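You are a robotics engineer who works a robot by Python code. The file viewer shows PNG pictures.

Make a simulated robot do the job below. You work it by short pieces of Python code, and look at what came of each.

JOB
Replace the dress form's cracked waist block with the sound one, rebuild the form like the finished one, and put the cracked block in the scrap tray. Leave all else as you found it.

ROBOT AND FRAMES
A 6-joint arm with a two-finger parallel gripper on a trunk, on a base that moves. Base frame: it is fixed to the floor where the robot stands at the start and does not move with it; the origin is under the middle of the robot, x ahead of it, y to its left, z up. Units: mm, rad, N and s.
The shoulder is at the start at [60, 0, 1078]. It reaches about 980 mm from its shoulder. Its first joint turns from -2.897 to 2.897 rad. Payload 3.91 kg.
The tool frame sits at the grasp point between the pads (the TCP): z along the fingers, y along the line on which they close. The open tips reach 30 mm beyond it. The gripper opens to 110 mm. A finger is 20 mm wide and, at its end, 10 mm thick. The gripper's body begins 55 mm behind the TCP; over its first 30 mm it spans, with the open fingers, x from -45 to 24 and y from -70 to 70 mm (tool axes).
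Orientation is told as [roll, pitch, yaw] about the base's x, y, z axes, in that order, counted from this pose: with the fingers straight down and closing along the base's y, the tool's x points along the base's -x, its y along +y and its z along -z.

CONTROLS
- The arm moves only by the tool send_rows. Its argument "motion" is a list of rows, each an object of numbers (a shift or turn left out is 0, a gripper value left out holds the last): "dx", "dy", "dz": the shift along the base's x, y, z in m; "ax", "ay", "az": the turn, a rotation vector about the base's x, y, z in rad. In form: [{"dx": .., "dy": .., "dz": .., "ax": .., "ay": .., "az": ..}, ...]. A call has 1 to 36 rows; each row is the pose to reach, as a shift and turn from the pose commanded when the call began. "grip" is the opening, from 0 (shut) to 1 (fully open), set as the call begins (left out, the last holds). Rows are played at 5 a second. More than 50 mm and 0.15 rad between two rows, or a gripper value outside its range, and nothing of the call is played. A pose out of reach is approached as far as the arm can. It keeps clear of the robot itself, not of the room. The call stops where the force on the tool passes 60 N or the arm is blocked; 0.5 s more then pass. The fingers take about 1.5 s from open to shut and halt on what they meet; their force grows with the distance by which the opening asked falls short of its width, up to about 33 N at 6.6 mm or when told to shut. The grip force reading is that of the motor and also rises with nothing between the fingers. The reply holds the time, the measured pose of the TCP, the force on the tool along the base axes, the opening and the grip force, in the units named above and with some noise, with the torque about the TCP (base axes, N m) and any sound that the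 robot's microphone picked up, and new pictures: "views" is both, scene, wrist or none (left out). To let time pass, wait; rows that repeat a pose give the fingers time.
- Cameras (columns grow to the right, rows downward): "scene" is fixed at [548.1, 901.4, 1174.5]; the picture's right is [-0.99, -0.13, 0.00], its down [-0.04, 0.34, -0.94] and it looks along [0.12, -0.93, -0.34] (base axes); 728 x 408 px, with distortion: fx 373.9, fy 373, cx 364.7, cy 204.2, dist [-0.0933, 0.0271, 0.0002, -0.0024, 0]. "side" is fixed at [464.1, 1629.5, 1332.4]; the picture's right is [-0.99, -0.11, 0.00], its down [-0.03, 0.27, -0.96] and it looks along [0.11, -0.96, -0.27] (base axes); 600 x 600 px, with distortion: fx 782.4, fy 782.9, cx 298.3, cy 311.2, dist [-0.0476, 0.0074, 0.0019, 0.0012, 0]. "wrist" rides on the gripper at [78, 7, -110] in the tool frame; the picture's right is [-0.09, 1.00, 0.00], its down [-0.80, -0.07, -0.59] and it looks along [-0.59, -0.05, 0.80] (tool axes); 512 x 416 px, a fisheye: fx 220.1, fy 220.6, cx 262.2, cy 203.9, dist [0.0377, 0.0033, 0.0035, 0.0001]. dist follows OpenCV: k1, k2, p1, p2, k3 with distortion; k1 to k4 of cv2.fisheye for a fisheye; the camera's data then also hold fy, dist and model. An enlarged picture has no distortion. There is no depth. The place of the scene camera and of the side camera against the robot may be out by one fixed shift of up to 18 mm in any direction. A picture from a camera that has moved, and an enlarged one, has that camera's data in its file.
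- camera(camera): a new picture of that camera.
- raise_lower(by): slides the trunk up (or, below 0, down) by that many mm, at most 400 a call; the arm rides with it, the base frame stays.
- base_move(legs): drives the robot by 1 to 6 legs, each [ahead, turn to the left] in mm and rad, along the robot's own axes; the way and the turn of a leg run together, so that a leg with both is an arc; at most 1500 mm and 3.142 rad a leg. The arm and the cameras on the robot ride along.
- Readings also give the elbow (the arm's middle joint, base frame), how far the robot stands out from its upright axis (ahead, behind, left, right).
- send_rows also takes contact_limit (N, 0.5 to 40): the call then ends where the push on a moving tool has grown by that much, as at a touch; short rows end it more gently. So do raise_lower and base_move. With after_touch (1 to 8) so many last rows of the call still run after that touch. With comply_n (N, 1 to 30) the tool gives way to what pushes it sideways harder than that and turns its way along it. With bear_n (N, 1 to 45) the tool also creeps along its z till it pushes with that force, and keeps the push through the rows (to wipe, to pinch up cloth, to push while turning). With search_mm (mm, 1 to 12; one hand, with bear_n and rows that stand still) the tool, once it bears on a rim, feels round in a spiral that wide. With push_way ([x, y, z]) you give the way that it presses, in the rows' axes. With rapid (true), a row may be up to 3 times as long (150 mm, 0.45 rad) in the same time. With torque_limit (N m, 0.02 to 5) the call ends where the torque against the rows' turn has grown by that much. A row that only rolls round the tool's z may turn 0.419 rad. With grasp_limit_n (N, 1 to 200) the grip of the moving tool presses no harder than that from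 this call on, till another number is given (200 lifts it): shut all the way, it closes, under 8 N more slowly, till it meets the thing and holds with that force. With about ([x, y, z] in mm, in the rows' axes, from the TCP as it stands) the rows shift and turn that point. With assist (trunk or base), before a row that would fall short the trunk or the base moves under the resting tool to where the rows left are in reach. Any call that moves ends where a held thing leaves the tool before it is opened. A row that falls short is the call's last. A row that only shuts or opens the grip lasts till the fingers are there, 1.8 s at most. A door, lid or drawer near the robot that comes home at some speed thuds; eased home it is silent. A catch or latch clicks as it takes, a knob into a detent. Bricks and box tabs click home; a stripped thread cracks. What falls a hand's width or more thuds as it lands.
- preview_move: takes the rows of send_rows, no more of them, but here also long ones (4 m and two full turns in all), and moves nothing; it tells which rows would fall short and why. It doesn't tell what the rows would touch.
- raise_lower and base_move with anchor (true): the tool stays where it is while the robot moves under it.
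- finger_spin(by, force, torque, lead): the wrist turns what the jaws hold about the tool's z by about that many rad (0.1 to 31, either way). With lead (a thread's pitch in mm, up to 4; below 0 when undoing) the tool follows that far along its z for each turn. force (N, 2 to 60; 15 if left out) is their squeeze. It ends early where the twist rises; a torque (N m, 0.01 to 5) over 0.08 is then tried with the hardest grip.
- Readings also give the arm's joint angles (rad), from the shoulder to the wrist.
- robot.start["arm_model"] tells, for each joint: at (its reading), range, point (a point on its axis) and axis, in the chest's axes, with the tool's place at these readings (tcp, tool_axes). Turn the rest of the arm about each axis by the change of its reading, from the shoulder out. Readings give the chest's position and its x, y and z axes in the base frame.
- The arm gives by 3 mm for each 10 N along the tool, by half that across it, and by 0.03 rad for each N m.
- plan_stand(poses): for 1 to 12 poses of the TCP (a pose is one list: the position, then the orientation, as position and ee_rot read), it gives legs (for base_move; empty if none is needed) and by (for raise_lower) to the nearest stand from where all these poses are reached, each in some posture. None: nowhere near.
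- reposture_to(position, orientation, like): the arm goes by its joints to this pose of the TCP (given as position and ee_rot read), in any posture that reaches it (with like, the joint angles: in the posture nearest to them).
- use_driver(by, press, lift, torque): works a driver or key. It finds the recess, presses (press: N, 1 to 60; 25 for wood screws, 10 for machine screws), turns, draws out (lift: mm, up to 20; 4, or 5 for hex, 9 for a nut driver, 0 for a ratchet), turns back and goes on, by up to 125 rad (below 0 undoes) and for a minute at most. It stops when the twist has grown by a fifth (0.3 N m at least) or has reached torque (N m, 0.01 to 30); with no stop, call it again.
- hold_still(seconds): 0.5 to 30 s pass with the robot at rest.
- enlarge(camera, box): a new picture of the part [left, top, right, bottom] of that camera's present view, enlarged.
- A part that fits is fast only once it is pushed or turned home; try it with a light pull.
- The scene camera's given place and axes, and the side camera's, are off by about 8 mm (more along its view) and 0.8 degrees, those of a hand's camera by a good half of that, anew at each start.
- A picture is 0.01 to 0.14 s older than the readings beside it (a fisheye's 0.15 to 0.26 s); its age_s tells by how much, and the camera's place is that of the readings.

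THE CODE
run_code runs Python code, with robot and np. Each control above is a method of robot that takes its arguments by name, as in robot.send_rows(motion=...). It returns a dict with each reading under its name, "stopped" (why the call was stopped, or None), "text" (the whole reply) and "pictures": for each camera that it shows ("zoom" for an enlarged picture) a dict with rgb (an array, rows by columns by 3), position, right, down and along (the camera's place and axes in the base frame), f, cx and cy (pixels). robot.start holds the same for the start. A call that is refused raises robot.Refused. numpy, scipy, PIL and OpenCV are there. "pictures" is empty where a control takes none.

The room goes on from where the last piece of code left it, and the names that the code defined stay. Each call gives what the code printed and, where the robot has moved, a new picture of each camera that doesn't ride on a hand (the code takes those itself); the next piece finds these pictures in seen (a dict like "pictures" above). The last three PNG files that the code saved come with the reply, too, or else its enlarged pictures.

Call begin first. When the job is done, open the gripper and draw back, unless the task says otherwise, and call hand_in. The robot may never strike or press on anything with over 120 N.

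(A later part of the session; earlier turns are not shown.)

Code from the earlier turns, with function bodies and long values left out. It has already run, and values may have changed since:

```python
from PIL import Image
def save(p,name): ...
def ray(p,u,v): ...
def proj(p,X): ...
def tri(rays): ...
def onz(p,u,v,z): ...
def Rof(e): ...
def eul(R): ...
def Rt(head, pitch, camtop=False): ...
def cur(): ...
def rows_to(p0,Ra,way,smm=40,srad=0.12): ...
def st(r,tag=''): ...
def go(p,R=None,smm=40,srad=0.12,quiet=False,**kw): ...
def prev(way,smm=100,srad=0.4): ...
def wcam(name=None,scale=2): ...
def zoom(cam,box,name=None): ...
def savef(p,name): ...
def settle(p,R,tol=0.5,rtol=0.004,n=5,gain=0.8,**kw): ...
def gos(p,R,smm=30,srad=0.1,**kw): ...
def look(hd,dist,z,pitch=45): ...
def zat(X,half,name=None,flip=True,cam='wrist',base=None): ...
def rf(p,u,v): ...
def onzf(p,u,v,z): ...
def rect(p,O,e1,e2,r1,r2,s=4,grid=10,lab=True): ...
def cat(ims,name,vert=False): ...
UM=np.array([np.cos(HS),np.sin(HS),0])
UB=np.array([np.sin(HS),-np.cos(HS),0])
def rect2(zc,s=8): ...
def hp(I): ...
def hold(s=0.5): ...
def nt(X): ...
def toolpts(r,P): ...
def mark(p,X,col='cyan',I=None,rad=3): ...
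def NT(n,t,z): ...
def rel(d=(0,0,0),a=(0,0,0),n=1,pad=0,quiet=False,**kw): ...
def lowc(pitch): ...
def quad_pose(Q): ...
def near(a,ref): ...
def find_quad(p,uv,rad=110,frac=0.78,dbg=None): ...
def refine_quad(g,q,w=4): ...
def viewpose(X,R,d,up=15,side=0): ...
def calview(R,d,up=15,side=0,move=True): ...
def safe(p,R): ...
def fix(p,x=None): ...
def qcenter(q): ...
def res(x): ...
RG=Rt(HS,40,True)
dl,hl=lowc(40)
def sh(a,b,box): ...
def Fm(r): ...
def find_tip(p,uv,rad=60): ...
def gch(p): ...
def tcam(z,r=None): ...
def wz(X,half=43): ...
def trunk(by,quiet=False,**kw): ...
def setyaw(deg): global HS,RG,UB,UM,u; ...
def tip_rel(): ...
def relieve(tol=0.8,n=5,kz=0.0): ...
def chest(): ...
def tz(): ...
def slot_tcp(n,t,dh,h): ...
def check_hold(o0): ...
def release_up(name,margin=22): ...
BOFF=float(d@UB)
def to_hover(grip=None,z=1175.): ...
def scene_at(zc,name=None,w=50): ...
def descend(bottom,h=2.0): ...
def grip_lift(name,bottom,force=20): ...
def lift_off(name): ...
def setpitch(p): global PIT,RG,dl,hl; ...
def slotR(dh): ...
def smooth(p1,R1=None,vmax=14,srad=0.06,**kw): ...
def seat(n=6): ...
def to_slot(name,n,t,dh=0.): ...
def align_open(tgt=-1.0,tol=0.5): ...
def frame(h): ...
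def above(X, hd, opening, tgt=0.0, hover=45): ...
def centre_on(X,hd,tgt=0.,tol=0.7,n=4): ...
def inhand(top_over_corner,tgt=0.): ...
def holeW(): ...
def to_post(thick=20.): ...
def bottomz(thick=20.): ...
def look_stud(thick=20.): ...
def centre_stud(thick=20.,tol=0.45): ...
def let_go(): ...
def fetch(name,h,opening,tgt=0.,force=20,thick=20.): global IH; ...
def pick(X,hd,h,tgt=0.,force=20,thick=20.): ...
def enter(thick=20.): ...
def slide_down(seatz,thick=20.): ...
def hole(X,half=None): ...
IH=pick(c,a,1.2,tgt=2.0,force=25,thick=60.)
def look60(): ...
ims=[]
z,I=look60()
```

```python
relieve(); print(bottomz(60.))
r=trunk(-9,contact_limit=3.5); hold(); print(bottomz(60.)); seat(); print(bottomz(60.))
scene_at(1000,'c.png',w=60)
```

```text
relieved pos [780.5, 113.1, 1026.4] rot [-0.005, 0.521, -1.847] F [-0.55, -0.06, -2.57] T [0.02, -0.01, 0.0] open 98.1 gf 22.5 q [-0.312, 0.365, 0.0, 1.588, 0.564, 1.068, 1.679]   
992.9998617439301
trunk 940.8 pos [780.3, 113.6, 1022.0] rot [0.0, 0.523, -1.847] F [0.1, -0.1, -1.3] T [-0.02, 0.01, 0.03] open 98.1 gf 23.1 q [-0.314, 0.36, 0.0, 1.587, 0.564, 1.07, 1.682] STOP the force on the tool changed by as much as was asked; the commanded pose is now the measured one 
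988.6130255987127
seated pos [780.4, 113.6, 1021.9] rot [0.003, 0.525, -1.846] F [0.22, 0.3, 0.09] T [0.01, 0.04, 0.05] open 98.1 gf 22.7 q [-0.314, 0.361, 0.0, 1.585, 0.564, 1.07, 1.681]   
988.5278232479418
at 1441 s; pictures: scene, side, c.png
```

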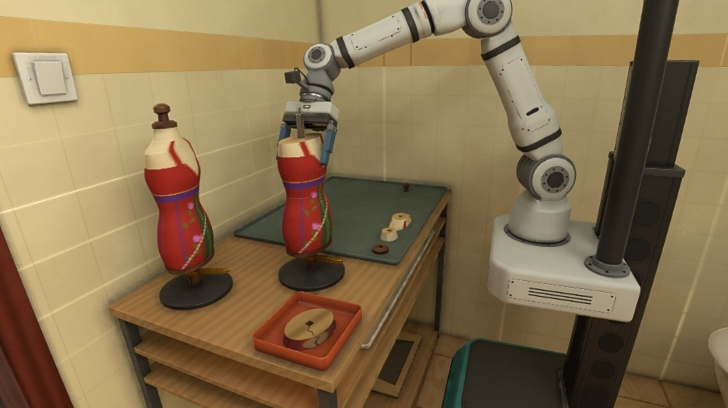

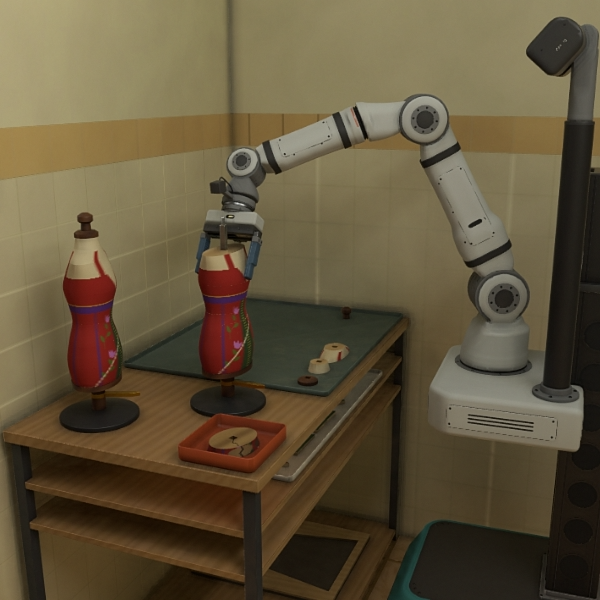

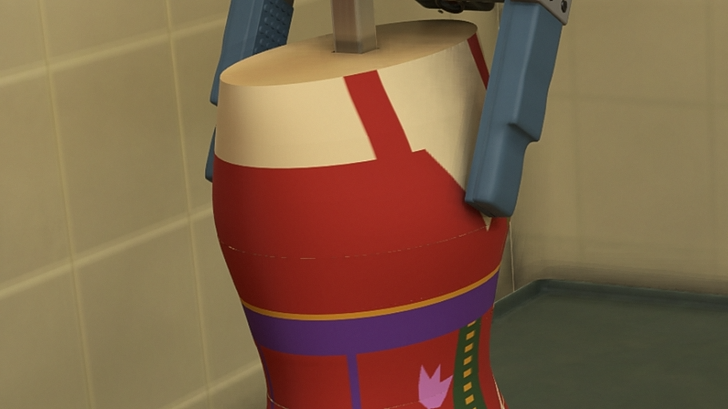

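```python
let_go()
go(NT(700,10,1175),RG,quiet=True,smm=25); setpitch(40)
fetch('b1048',1.2,82,tgt=-0.5)
save(IH['z'],'a.png'); zoom('scene',[350,180,450,240],'b.png')
```

```text
hole [ 577.85 -209.1   743.7 ] 74.36 [12.69 12.71 12.69 12.73]
err [ 1.94 -0.92] rot [ 5. -7.  5.] size 12.71
err [-0.09  0.5 ] rot [-5. -0.  5.] size 12.83
err [-0.16  1.05] rot [-5. -0.  5.] size 12.86
err [ 0.22 -0.14] rot [-5. -0.  5.] size 12.8
 pos [573.8, -222.4, 750.1] rot [0.0, 0.877, -1.85] F [-0.4, -0.5, 1.8] T [0.01, -0.02, -0.01] open 81.8 gf 0.0 q [0.607, 0.531, 0.0, 2.04, 0.757, 1.25, 0.503] STOP stopped in row 10: the force on the tool changed by as much as was asked; the commanded pose now lies on the row's line, as far along as the tool got 
mat pos [573.8, -222.3, 750.1] rot [0.0, 0.877, -1.85] F [-0.01, -0.16, 1.37] T [-0.02, -0.07, -0.01] open 81.8 gf 0.1 q [0.607, 0.531, 0.0, 2.04, 0.757, 1.25, 0.504]   
closed pos [575.1, -223.2, 751.8] rot [-0.002, 0.877, -1.851] F [-0.17, 0.1, 0.32] T [-0.02, -0.02, 0.0] open 59.0 gf 19.7 q [0.604, 0.529, 0.0, 2.037, 0.757, 1.253, 0.51]   
up pos [575.9, -224.4, 777.2] rot [-0.002, 0.877, -1.851] F [-0.18, 0.01, -0.51] T [-0.01, -0.03, 0.01] open 59.0 gf 19.3 q [0.604, 0.525, 0.0, 2.035, 0.756, 1.255, 0.513]   
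in hand: side 0.16 along -1.18 top over corner 18.79 yaw 0.23 [12.75 12.78 12.76 12.79]
at 1479 s; pictures: scene, side, a.png, b.png
```

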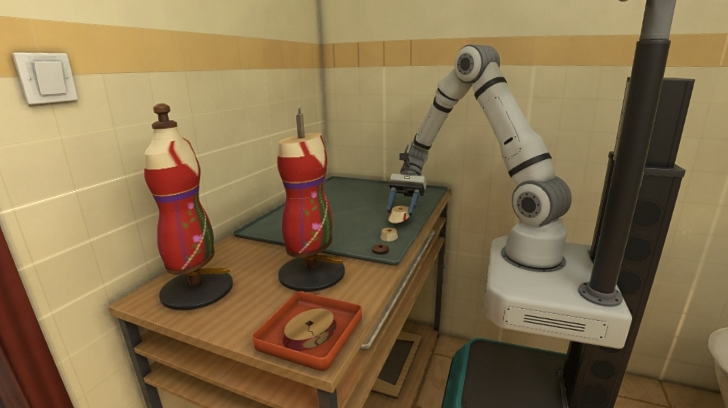

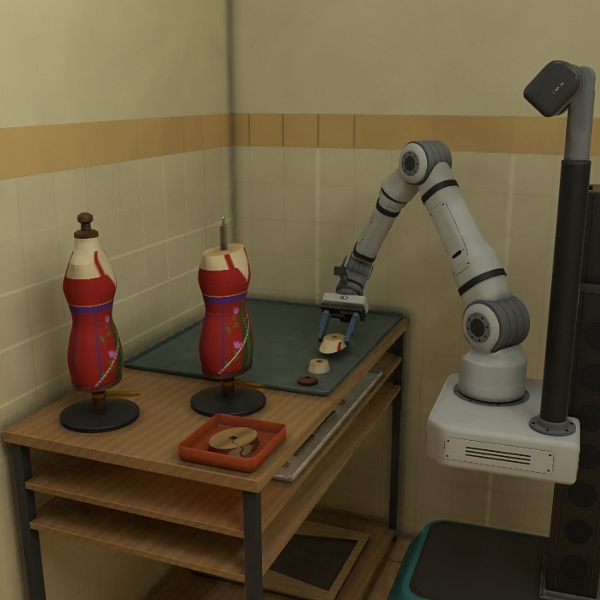

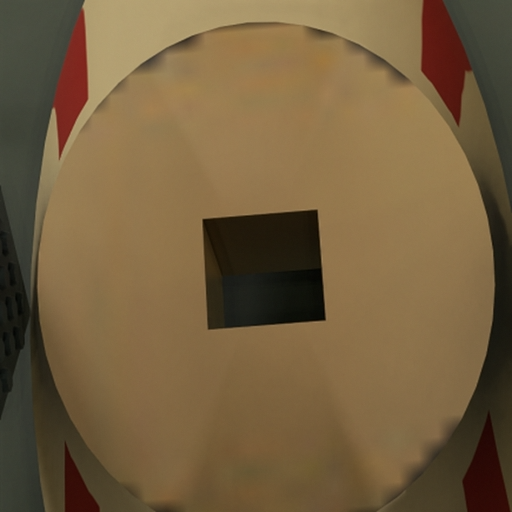

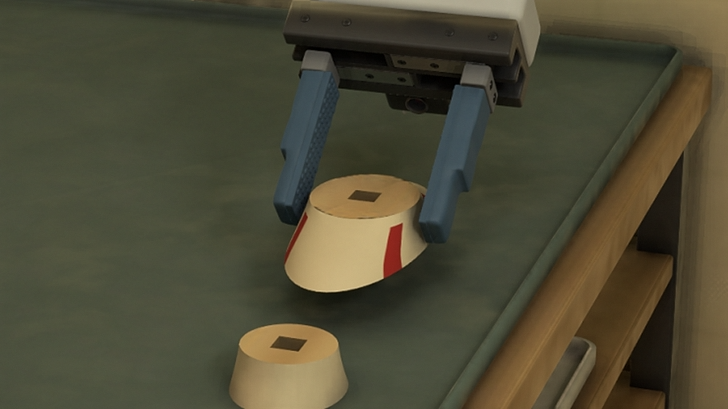

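```python
Rp=to_post(); r=trunk(1105-bottomz(),contact_limit=2,quiet=True); assert not r['stopped']
centre_stud().save('a.png'); zoom('scene',[250,70,360,140],'b.png')
```

```text
pos err [-0.64 -0.64  0.93] rot [-5. -1.  7.]
pos err [ 0.44 -0.89  0.28] rot [ 5.  1. -5.]
stud off [ 0.03 -0.47] score 116 18 bottom 1105.8 F [-0.05  0.24 -0.17]
stud off [ 0.04 -0.46] score 117 18 bottom 1105.8 F [-0.01  0.21 -0.68]
stud off [ 0.04 -0.46] score 110 18 bottom 1105.8 F [ 0.06 -0.03 -0.54]
stud off [0.24 0.81] score 88 18 bottom 1104.3 F [ 0.46  0.05 -0.57]
stud off [-0.85  0.25] score 87 18 bottom 1104.9 F [ 0.28  0.48 -0.36]
at 1518 s; pictures: scene, side, a.png, b.png
```

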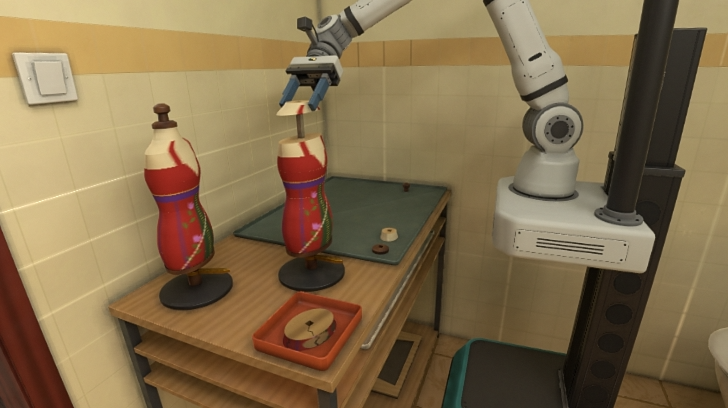

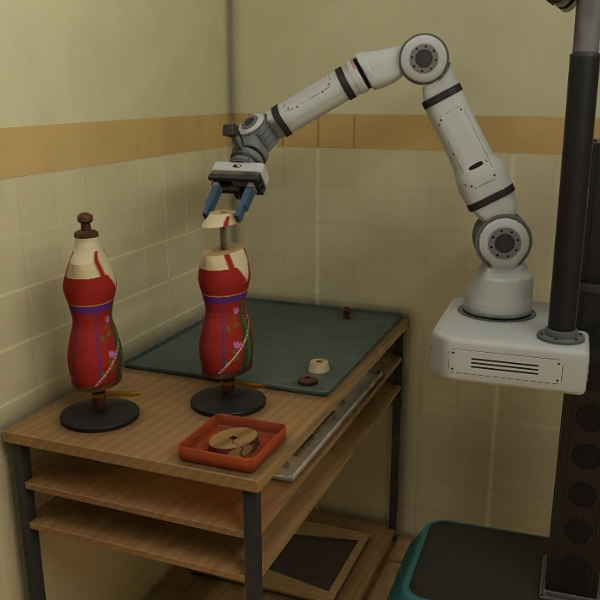

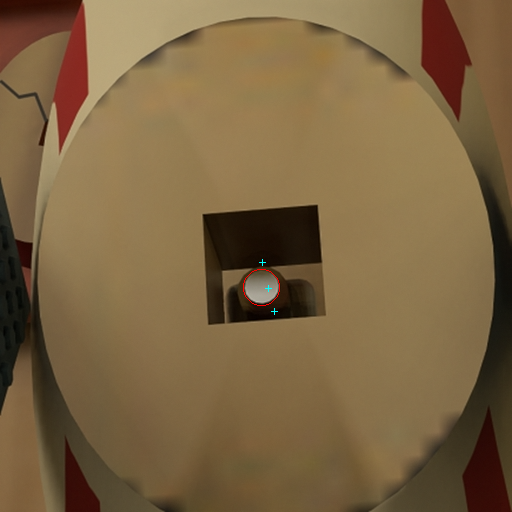

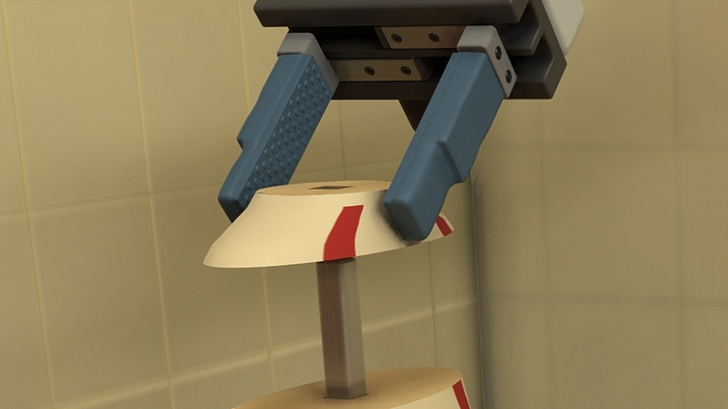

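```python
def centre_stud(thick=20.,tol=0.55):
    for i in range(8):
        e,s,I=look_stud(thick); assert s>45 and np.abs(e).max()<3.6
        if np.abs(e).max()<tol: return I
        rel((UB*e[0]+UM*e[1])*0.6,n=2,pad=2,quiet=True)
    raise Exception('not centred')
centre_stud()
enter(); slide_down(1048); let_go(); scene_at(1050,'c.png',w=55)
fetch('neck',1.2,72,tgt=-0.5)
save(IH['z'],'a.png'); zoom('scene',[340,190,440,250],'b.png')
```

```text
stud off [-0.13  0.62] score 86 18 bottom 1104.6 F [-0.28  0.07 -0.78]
stud off [0.98 0.03] score 104 18 bottom 1104.4 F [ 0.34 -0.09 -0.3 ]
stud off [-0.21 -0.03] score 104 18 bottom 1106.6 F [ 0.14 -0.2  -0.21]
relieved pos [778.9, 107.8, 1112.0] rot [0.003, 0.868, -1.845] F [-0.22, -0.04, -0.6] T [0.0, -0.01, 0.0] open 58.9 gf 20.0 q [-0.204, 0.36, 0.0, 1.724, 1.004, 1.068, 1.299]   
near seat pos [777.9, 107.4, 1083.4] rot [0.003, 0.868, -1.845] F [-0.29, -0.07, -0.1] T [-0.02, 0.0, 0.04] open 58.9 gf 18.9 q [-0.204, 0.361, 0.0, 1.728, 1.007, 1.065, 1.292]   
trunk 999.6 pos [778.1, 107.1, 1077.8] rot [0.003, 0.87, -1.845] F [-0.8, 0.9, 0.8] T [0.03, -0.01, 0.02] open 58.9 gf 18.8 q [-0.204, 0.36, 0.0, 1.728, 1.007, 1.066, 1.293] STOP the force on the tool changed by as much as was asked; the commanded pose is now the measured one 
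seated pos [778.2, 107.2, 1077.8] rot [0.001, 0.868, -1.849] F [-0.52, 0.19, 0.85] T [0.03, 0.0, 0.0] open 58.9 gf 18.9 q [-0.204, 0.36, 0.0, 1.726, 1.005, 1.066, 1.295]   
bottom at 1049.5092530536192 expected 1048
hole [608.12 -95.53 743.7 ] 75.05 [12.8  12.82 12.8  12.84]
err [-2.53  0.81] rot [-0.  1. 16.] size 12.81
err [-0.09  0.5 ] rot [1. 2. 9.] size 12.82
err [-0.12 -0.63] rot [ 2.  1. -1.] size 12.77
err [-0.23 -0.29] rot [ 1.  0. -2.] size 12.83
 pos [604.9, -110.1, 751.6] rot [0.0, 0.873, -1.83] F [-0.1, -0.2, -0.3] T [0.06, 0.01, -0.03] open 72.0 gf 0.0 q [0.363, 0.454, 0.0, 2.196, 0.942, 1.108, 0.522] STOP stopped in row 12: the force on the tool changed by as much as was asked; the commanded pose now lies on the row's line, as far along as the tool got 
mat pos [604.9, -110.1, 751.7] rot [0.002, 0.873, -1.83] F [-0.4, -0.02, 1.45] T [0.0, 0.04, 0.03] open 72.0 gf 0.1 q [0.363, 0.454, 0.0, 2.196, 0.942, 1.108, 0.522]   
closed pos [605.6, -109.0, 751.8] rot [0.002, 0.874, -1.829] F [-0.04, 0.02, 0.15] T [-0.05, -0.01, -0.02] open 47.8 gf 19.6 q [0.363, 0.45, 0.0, 2.194, 0.941, 1.11, 0.525]   
up pos [604.2, -110.4, 777.2] rot [0.002, 0.874, -1.829] F [-0.2, -0.36, -0.46] T [0.01, 0.0, -0.01] open 47.8 gf 19.1 q [0.363, 0.447, 0.0, 2.194, 0.939, 1.112, 0.529]   
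in hand: side 0.23 along -0.77 top over corner 19.30 yaw -0.06 [12.8  12.84 12.81 12.82]
at 1563 s; pictures: scene, side, c.png, a.png, b.png
```

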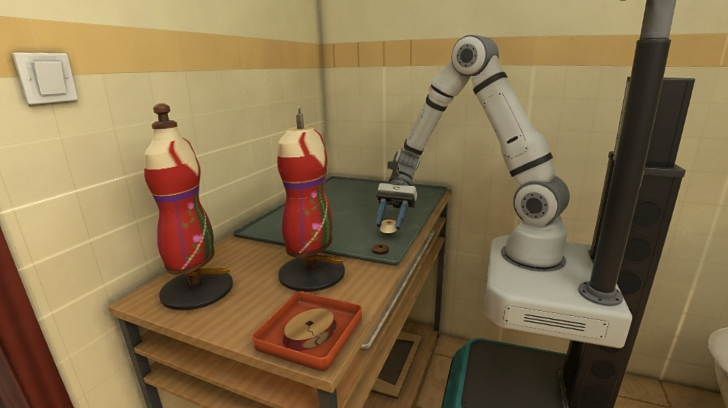

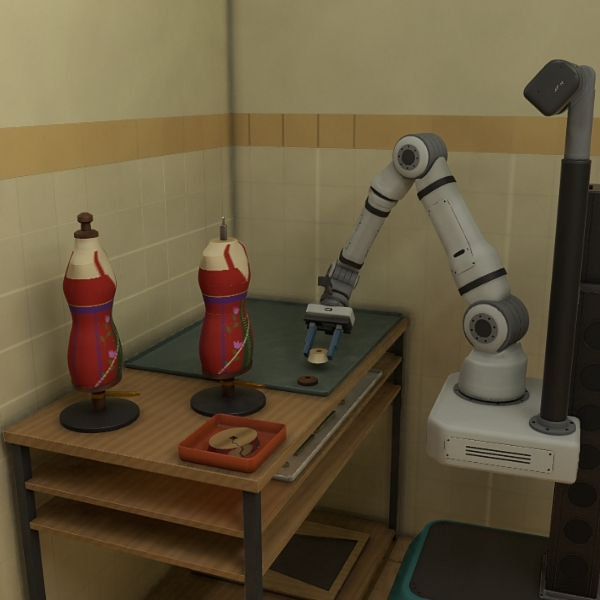

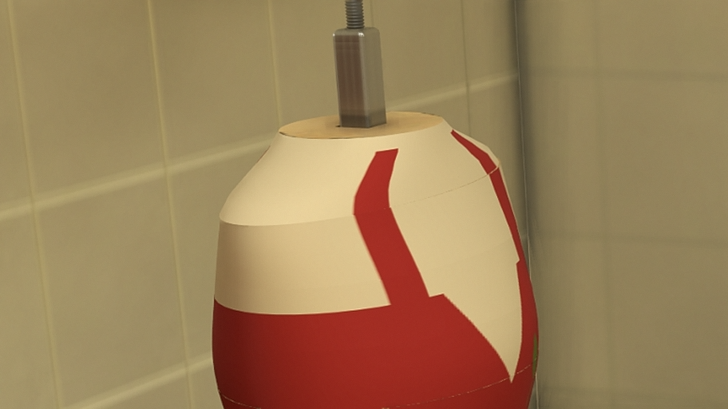

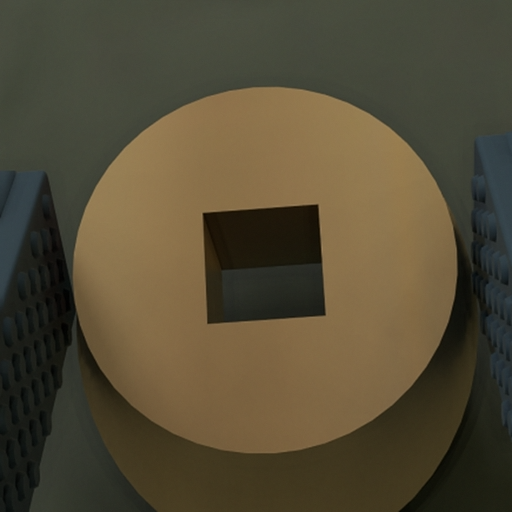

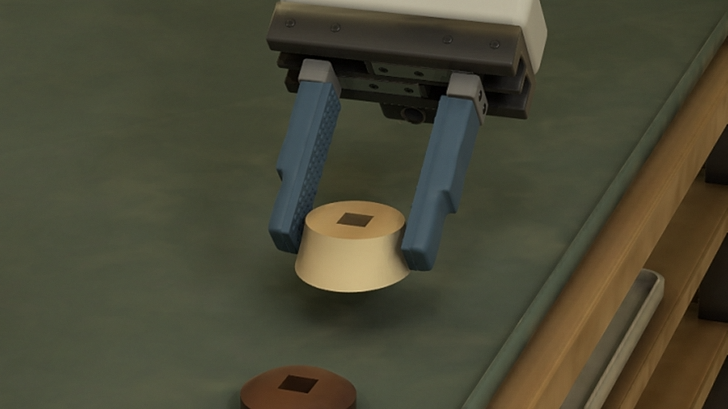

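```python
Rp=to_post(); r=trunk(1105-bottomz(),contact_limit=2,quiet=True); assert not r['stopped']
centre_stud()
enter(); slide_down(1068); let_go(); scene_at(1070,'c.png',w=55)
fetch('collar',1.0,66,tgt=0.0,thick=13.7)
save(IH['z'],'a.png'); zoom('scene',[330,205,430,265],'b.png')
```

```text
pos err [-0.2   1.04  0.92] rot [ 4. -3.  0.]
pos err [-0.26  0.23  0.77] rot [ 4. -3.  0.]
stud off [-0.24  0.44] score 113 18 bottom 1104.6 F [-0.06  0.19  0.01]
trunk 1046.6 pos [778.3, 106.1, 1126.2] rot [-0.001, 0.868, -1.848] F [0.6, 0.2, -0.8] T [0.02, -0.01, 0.0] open 47.8 gf 18.5 q [-0.202, 0.358, 0.0, 1.728, 1.007, 1.07, 1.293] STOP the force on the tool changed by as much as was asked; the commanded pose is now the measured one 
Traceback (most recent call last):
  File "code101", line 3, in <module>
    enter(); slide_down(1068); let_go(); scene_at(1070,'c.png',w=55)
    ~~~~~^^
  File "code88", line 2, in enter
    r=trunk(1085-bottomz(thick),contact_limit=2.5,quiet=True); assert not r['stopped']; relieve()
                                                                      ^^^^^^^^^^^^^^^^
AssertionError
at 1595 s; pictures: scene, side, 1377_zoom.png
```

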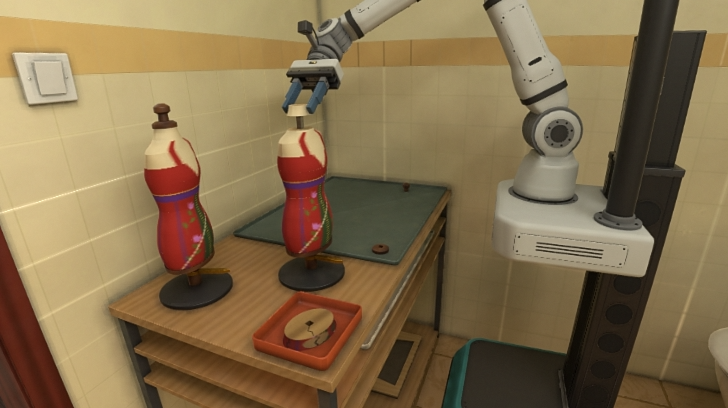

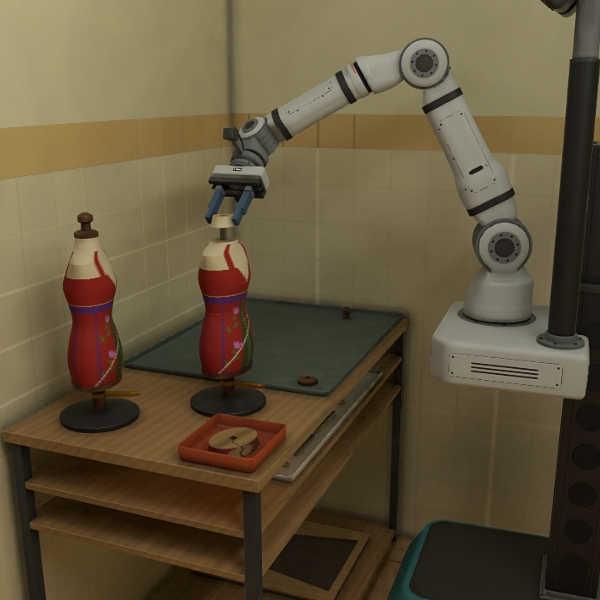

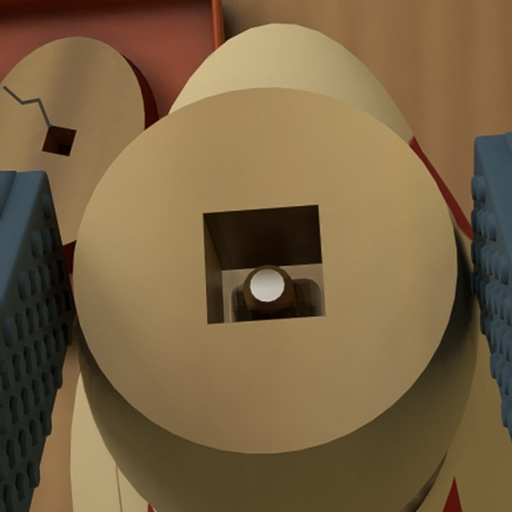

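```python
e,s,I=look_stud(); I.save('a.png'); zoom('scene',[260,80,350,135],'b.png')
```

```text
stud off [0.11 0.44] score 149 18 bottom 1098.3 F [-0.23  0.07 -0.16]
at 1596 s; pictures: scene, side, a.png, b.png
```

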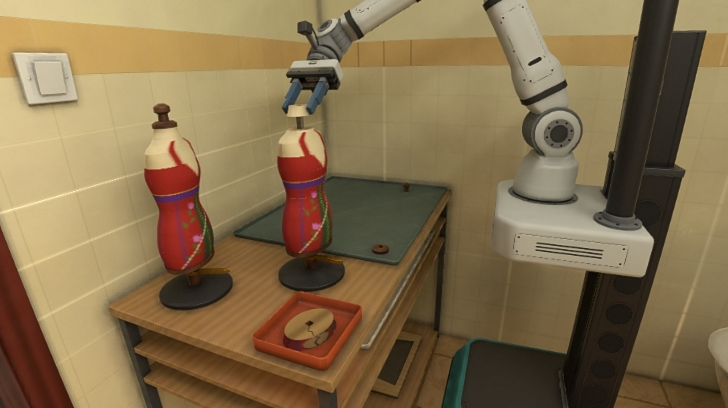

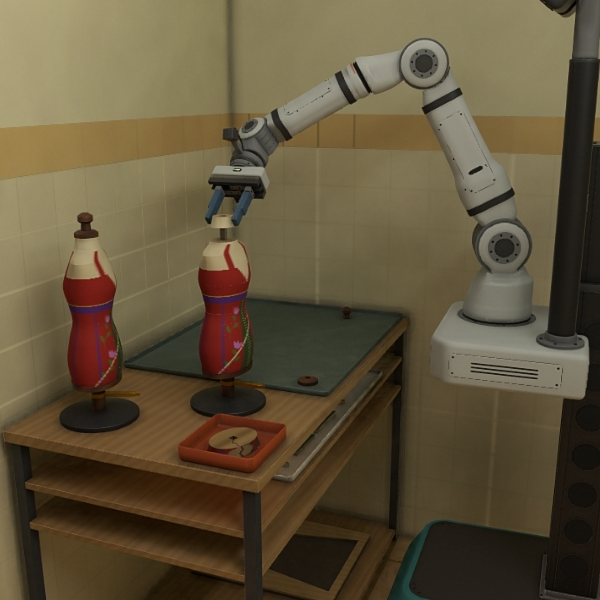

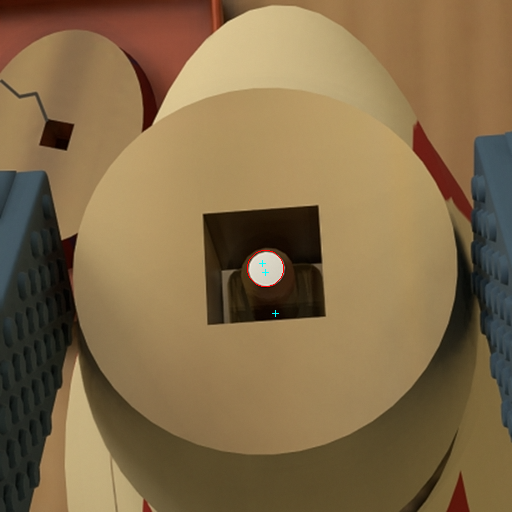

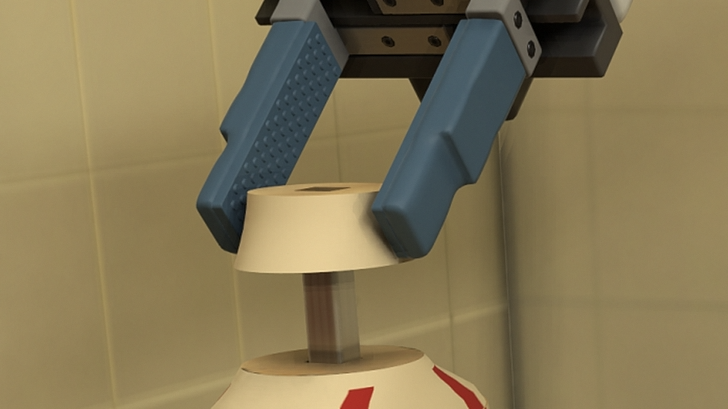

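```python
for i in range(4):
    rel(UM*0.4,n=1,pad=2,quiet=True); e,s,I=look_stud()
    if e[1]<0.05: break
enter(); slide_down(1068); let_go(); scene_at(1070,'c.png',w=55)
fetch('collar',1.0,66,tgt=0.0,thick=13.7)
save(IH['z'],'a.png'); zoom('scene',[330,205,430,265],'b.png')
```

```text
stud off [-0.02  0.45] score 132 18 bottom 1098.4 F [ 0.23  0.12 -0.08]
stud off [-0.02  0.42] score 136 18 bottom 1098.3 F [ 0.32  0.04 -0.59]
stud off [ 0.21 -0.46] score 140 18 bottom 1098.1 F [-0.21 -0.11 -0.02]
trunk 1046.5 pos [778.4, 106.5, 1125.6] rot [0.001, 0.871, -1.848] F [0.0, -1.5, 0.0] T [0.04, -0.01, 0.01] open 47.8 gf 18.9 q [-0.202, 0.36, 0.0, 1.73, 1.007, 1.068, 1.293] STOP the force on the tool changed by as much as was asked; the commanded pose is now the measured one 
Traceback (most recent call last):
  File "code103", line 4, in <module>
    enter(); slide_down(1068); let_go(); scene_at(1070,'c.png',w=55)
    ~~~~~^^
  File "code88", line 2, in enter
    r=trunk(1085-bottomz(thick),contact_limit=2.5,quiet=True); assert not r['stopped']; relieve()
                                                                      ^^^^^^^^^^^^^^^^
AssertionError
at 1600 s; pictures: scene, side, 1386_zoom.png, 1389_zoom.png, 1392_zoom.png
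```

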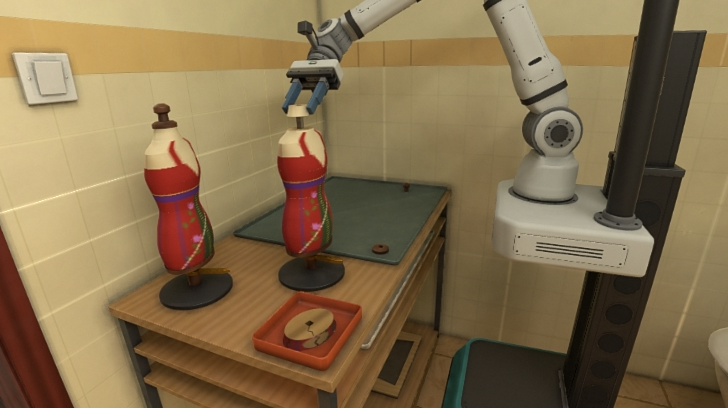

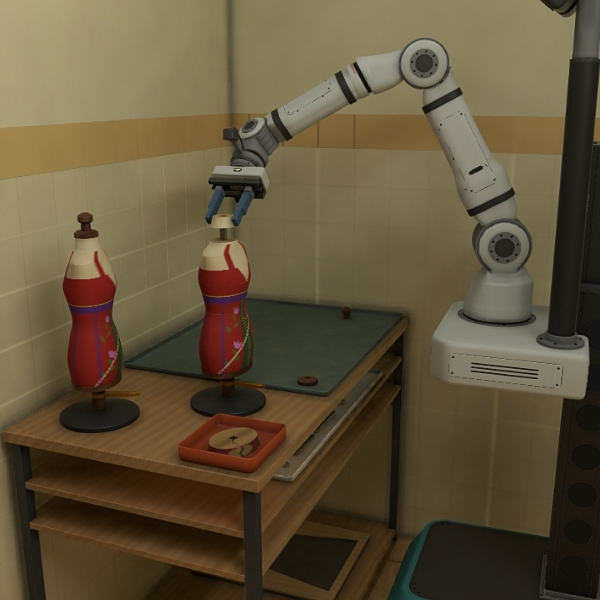

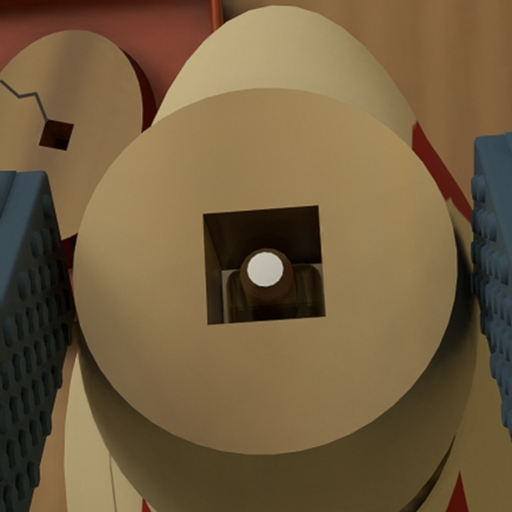

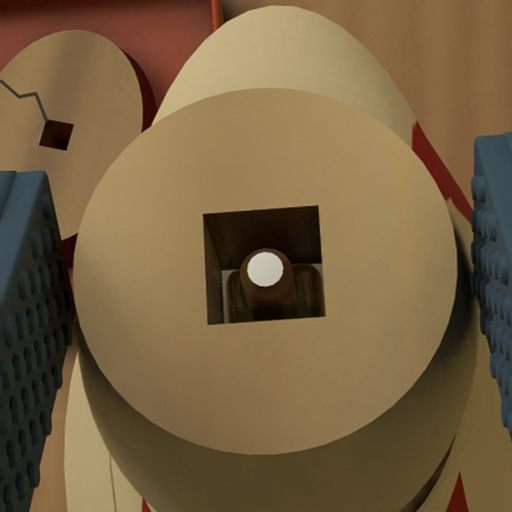

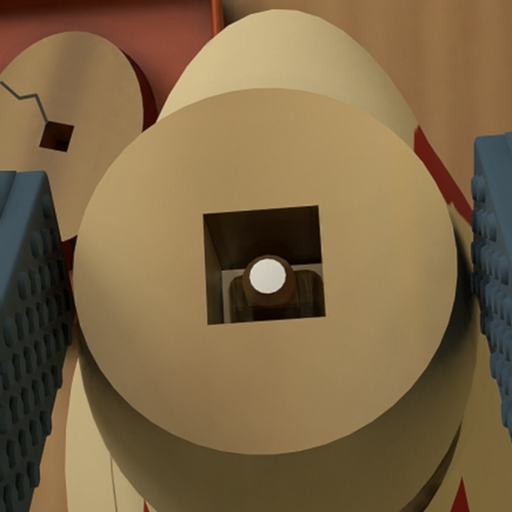

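```python
relieve(tol=0.6); e,s,I=look_stud()
r=trunk(1085-bottomz(),contact_limit=5); r=hold(); st(r); print(bottomz())
save(wz(holeW()),'a.png'); zoom('scene',[260,80,350,135],'b.png')
```

```text
relieved pos [778.5, 106.6, 1125.5] rot [-0.001, 0.868, -1.85] F [0.25, 0.02, -0.22] T [-0.02, -0.03, 0.04] open 47.8 gf 19.3 q [-0.202, 0.36, 0.0, 1.73, 1.007, 1.068, 1.293]   
stud off [ 0.05 -0.16] score 126 18 bottom 1097.8 F [-0.12 -0.01  0.1 ]
trunk 1036.2 pos [778.0, 106.0, 1112.3] rot [0.0, 0.87, -1.848] F [-0.6, 0.0, 0.6] T [-0.02, -0.03, -0.01] open 47.8 gf 19.2 q [-0.202, 0.363, 0.0, 1.73, 1.009, 1.066, 1.288]   
 pos [778.0, 106.0, 1112.1] rot [-0.002, 0.87, -1.849] F [-0.3, -0.05, 0.37] T [0.0, 0.01, -0.01] open 47.8 gf 18.5 q [-0.202, 0.363, 0.0, 1.73, 1.009, 1.066, 1.288]   
1084.3973729073919
at 1603 s; pictures: scene, side, a.png, b.png
```

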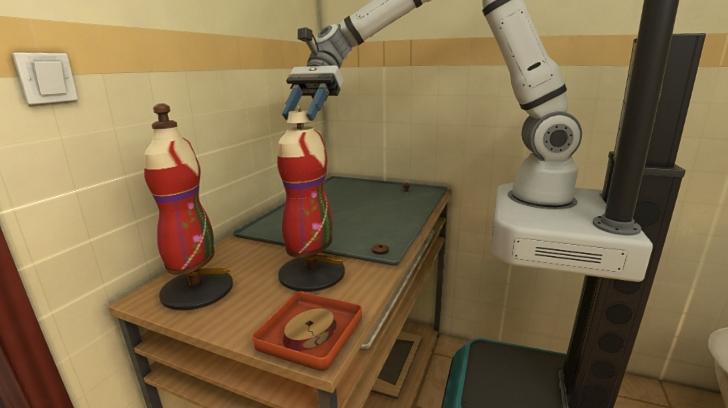

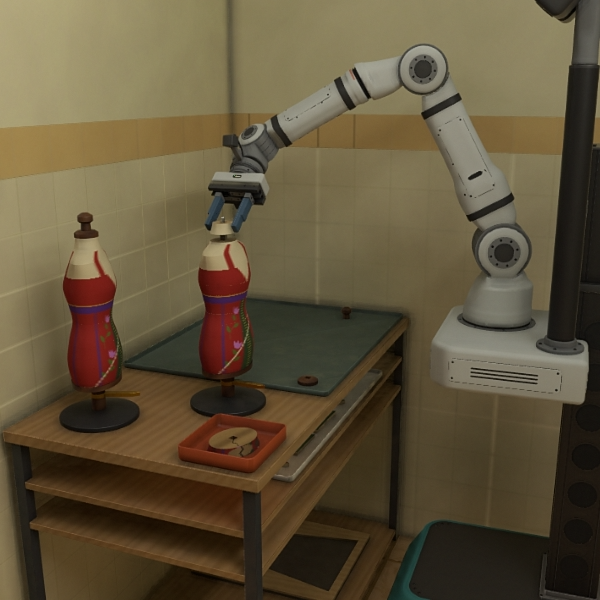

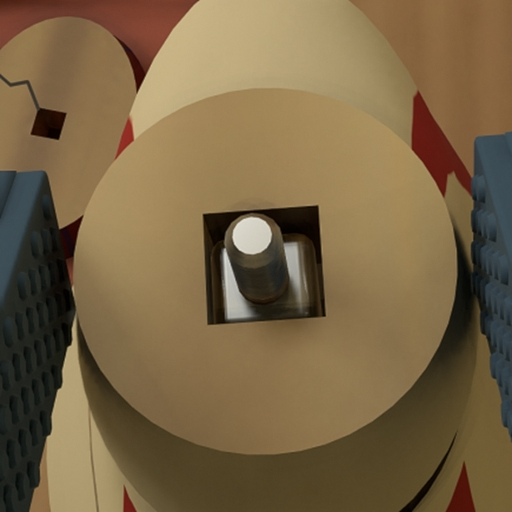

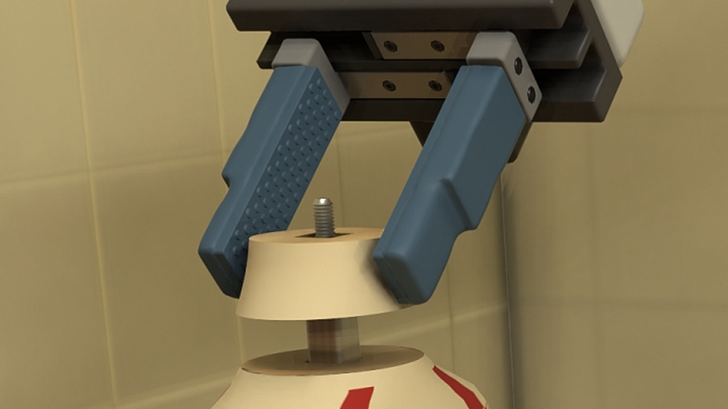

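```python
slide_down(1068); let_go(); scene_at(1070,'c.png',w=55)
fetch('collar',1.0,66,tgt=0.0,thick=13.7)
save(IH['z'],'a.png'); zoom('scene',[330,205,430,265],'b.png')
```

```text
near seat pos [778.3, 107.2, 1102.7] rot [-0.001, 0.87, -1.85] F [-0.46, -0.11, 0.14] T [0.0, 0.0, 0.0] open 47.8 gf 19.4 q [-0.202, 0.36, 0.0, 1.73, 1.009, 1.068, 1.292]   
trunk 1018.2 pos [778.5, 108.0, 1098.1] rot [0.0, 0.87, -1.848] F [-0.1, 0.0, 2.0] T [0.05, -0.05, -0.01] open 47.8 gf 19.3 q [-0.202, 0.36, 0.0, 1.726, 1.007, 1.07, 1.293] STOP the force on the tool changed by as much as was asked; the commanded pose is now the measured one 
seated pos [778.5, 108.0, 1098.1] rot [0.0, 0.87, -1.848] F [-0.28, 0.3, 1.54] T [0.01, -0.03, 0.02] open 47.8 gf 18.3 q [-0.202, 0.36, 0.0, 1.726, 1.007, 1.07, 1.293]   
bottom at 1070.3960371062626 expected 1068
hole [625.16  -7.47 737.4 ] 74.58 [12.7  12.72 12.7  12.69]
err [-1.3   3.12] rot [-0. -3. 15.] size 12.7
err [-0.59  1.03] rot [1. 4. 1.] size 12.67
err [-0.22 -1.25] rot [1. 4. 2.] size 12.68
err [-0.13  0.54] rot [-1.  4.  0.] size 12.63
 pos [622.6, -23.6, 751.6] rot [0.004, 0.875, -1.838] F [0.4, 0.0, 1.5] T [0.05, 0.01, 0.05] open 65.5 gf 0.1 q [0.155, 0.419, 0.0, 2.279, 1.136, 0.998, 0.527] STOP stopped in row 10: the force on the tool changed by as much as was asked; the commanded pose now lies on the row's line, as far along as the tool got 
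mat pos [620.9, -24.4, 751.2] rot [0.006, 0.875, -1.838] F [0.48, -0.4, 1.53] T [0.01, 0.05, -0.01] open 65.5 gf 0.0 q [0.155, 0.417, 0.0, 2.285, 1.14, 0.997, 0.524]   
closed pos [621.8, -23.3, 751.9] rot [0.006, 0.875, -1.838] F [-0.1, 0.13, 0.07] T [0.0, 0.01, 0.0] open 44.9 gf 17.7 q [0.154, 0.417, 0.0, 2.281, 1.138, 0.997, 0.529]   
up pos [621.8, -23.7, 776.8] rot [0.006, 0.875, -1.838] F [0.11, 0.15, 0.14] T [0.01, -0.02, 0.0] open 44.9 gf 18.3 q [0.155, 0.41, 0.0, 2.281, 1.133, 1.0, 0.536]   
in hand: side -0.65 along 9.23 top over corner -4.43 yaw 3.81 [ 3.65 15.91 13.16 12.71]
at 1640 s; pictures: scene, side, c.png, a.png, b.png
```

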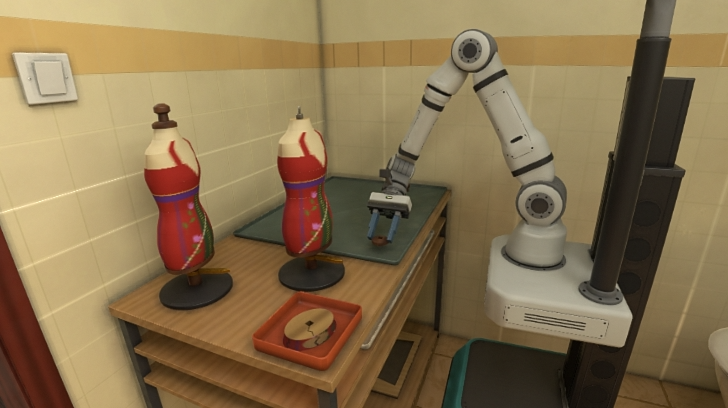

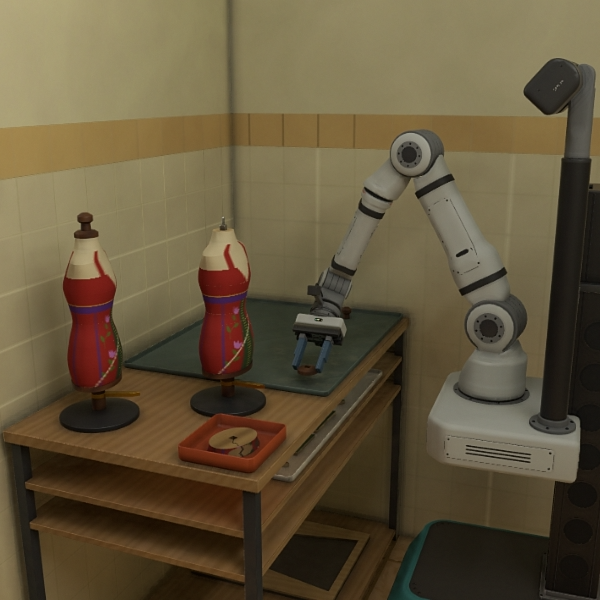

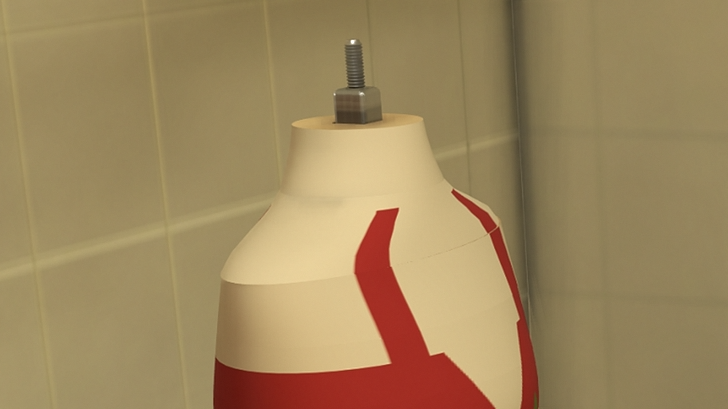

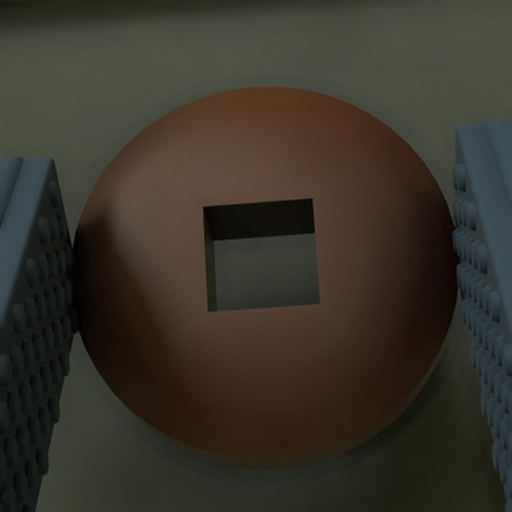

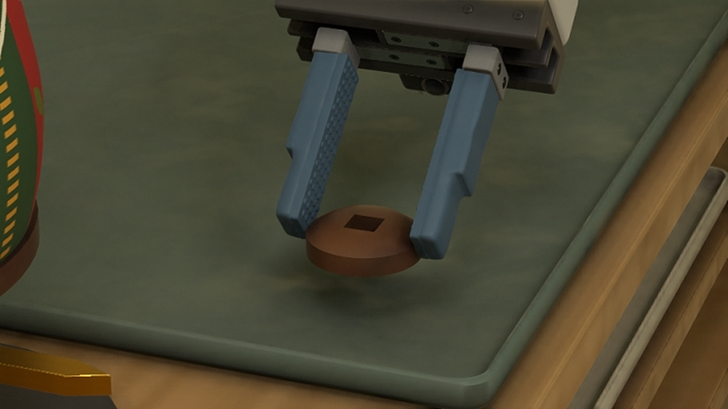

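```python
z=IH['z']; p,R=cur(); hd=np.arctan2(R[1,2],R[0,2]); um,ub=frame(hd)
q=refine_quad(gch(z),np.array([(203,206),(313,198),(320,303),(208,312.)]),w=3); print(q)
c,a,L=quad_pose([onz(z,*x,p[2]-hl+12.7) for x in q]); cp=z['position']; c2=cp+(c-cp)*12.77/L.mean(); d=c2-p
print(d@ub-BOFF,d@um-dl,d[2]+hl,np.degrees(near(a,hd)-hd),L)
IH=dict(loc=R.T@d,yaw=near(a,hd)-hd,z=z,q=q); TH=13.7
Rp=to_post(TH); r=trunk(1106-bottomz(TH),contact_limit=2,quiet=True); assert not r['stopped']
e,s,I=look_stud(TH); I.save('a.png'); zoom('scene',[260,80,350,135],'b.png')
```

```text
[[202.43 206.26]
 [312.02 197.8 ]
 [319.63 303.47]
 [207.33 311.66]]
0.1986320037399807 1.2457398245376297 12.098453781120085 0.26799096490216295 [12.71 12.71 12.75 12.7 ]
pos err [-0.45 -0.3   0.27] rot [ 0.  2. -2.]
stud off [-0.12  0.45] score 138 18 bottom 1106.6 F [-0.04  0.1  -0.46]
at 1670 s; pictures: scene, side, a.png, b.png
```

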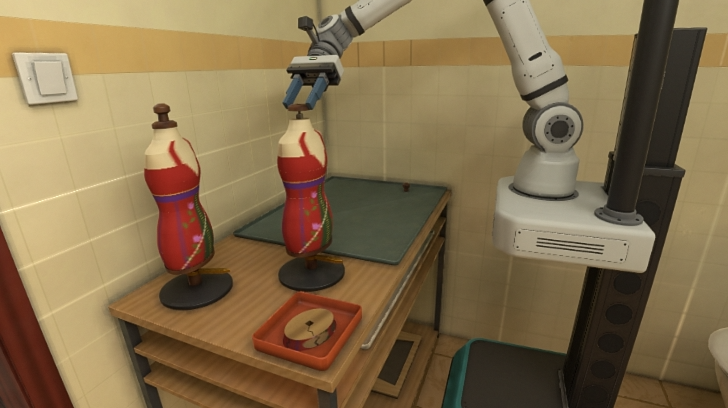

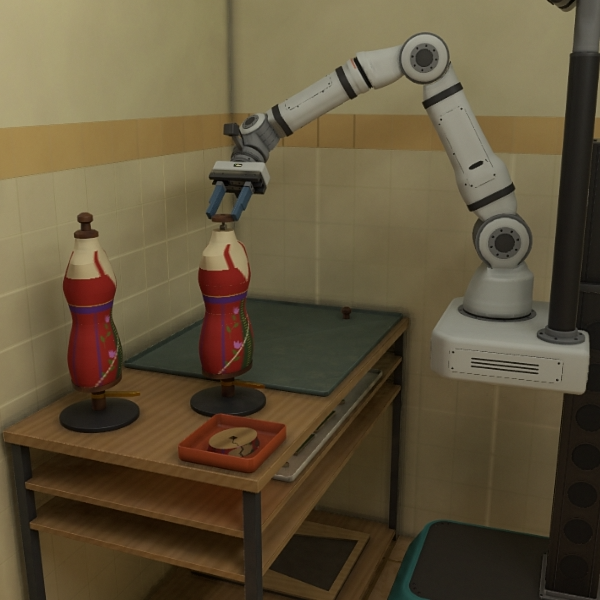

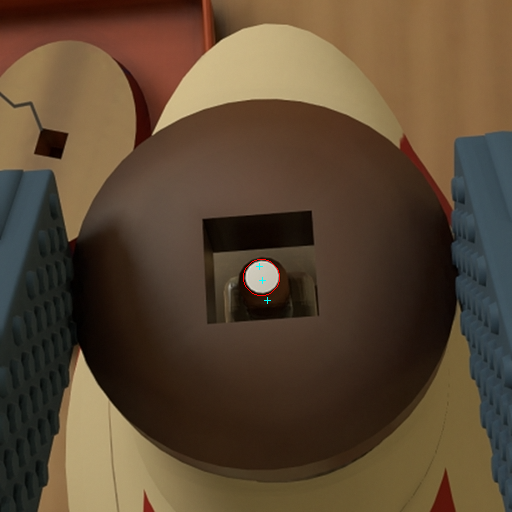

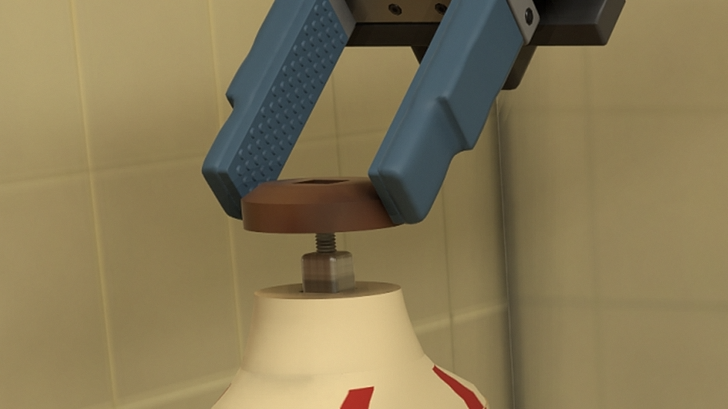

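```python
r=trunk(1095-bottomz(TH),contact_limit=4); r=hold(); st(r); print(bottomz(TH))
if bottomz(TH)<1097:
    relieve(); r=trunk(-10,contact_limit=2.5); hold(); print(bottomz(TH))
save(wz(holeW()),'a.png'); zoom('scene',[260,80,350,135],'b.png')
```

```text
trunk 1042.7 pos [776.5, 104.3, 1123.4] rot [0.003, 0.873, -1.849] F [-0.3, -0.1, -0.3] T [0.02, 0.03, -0.01] open 44.9 gf 17.4 q [-0.197, 0.354, 0.0, 1.733, 1.012, 1.07, 1.288]   
 pos [776.5, 104.3, 1123.2] rot [0.003, 0.873, -1.849] F [0.0, 0.07, -0.02] T [0.01, -0.01, 0.01] open 44.9 gf 17.8 q [-0.197, 0.354, 0.0, 1.735, 1.012, 1.07, 1.286]   
1094.620634971495
relieved pos [776.5, 104.3, 1123.2] rot [0.003, 0.873, -1.849] F [-0.1, 0.16, -0.18] T [0.0, 0.02, 0.01] open 44.9 gf 17.9 q [-0.197, 0.354, 0.0, 1.735, 1.012, 1.07, 1.286]   
trunk 1036.4 pos [777.5, 104.2, 1116.7] rot [0.003, 0.873, -1.847] F [0.2, -0.3, 0.7] T [0.05, -0.04, -0.02] open 44.9 gf 18.1 q [-0.197, 0.354, 0.0, 1.733, 1.012, 1.07, 1.286] STOP the force on the tool changed by as much as was asked; the commanded pose is now the measured one 
1088.120634971495
at 1675 s; pictures: scene, side, a.png, b.png
```

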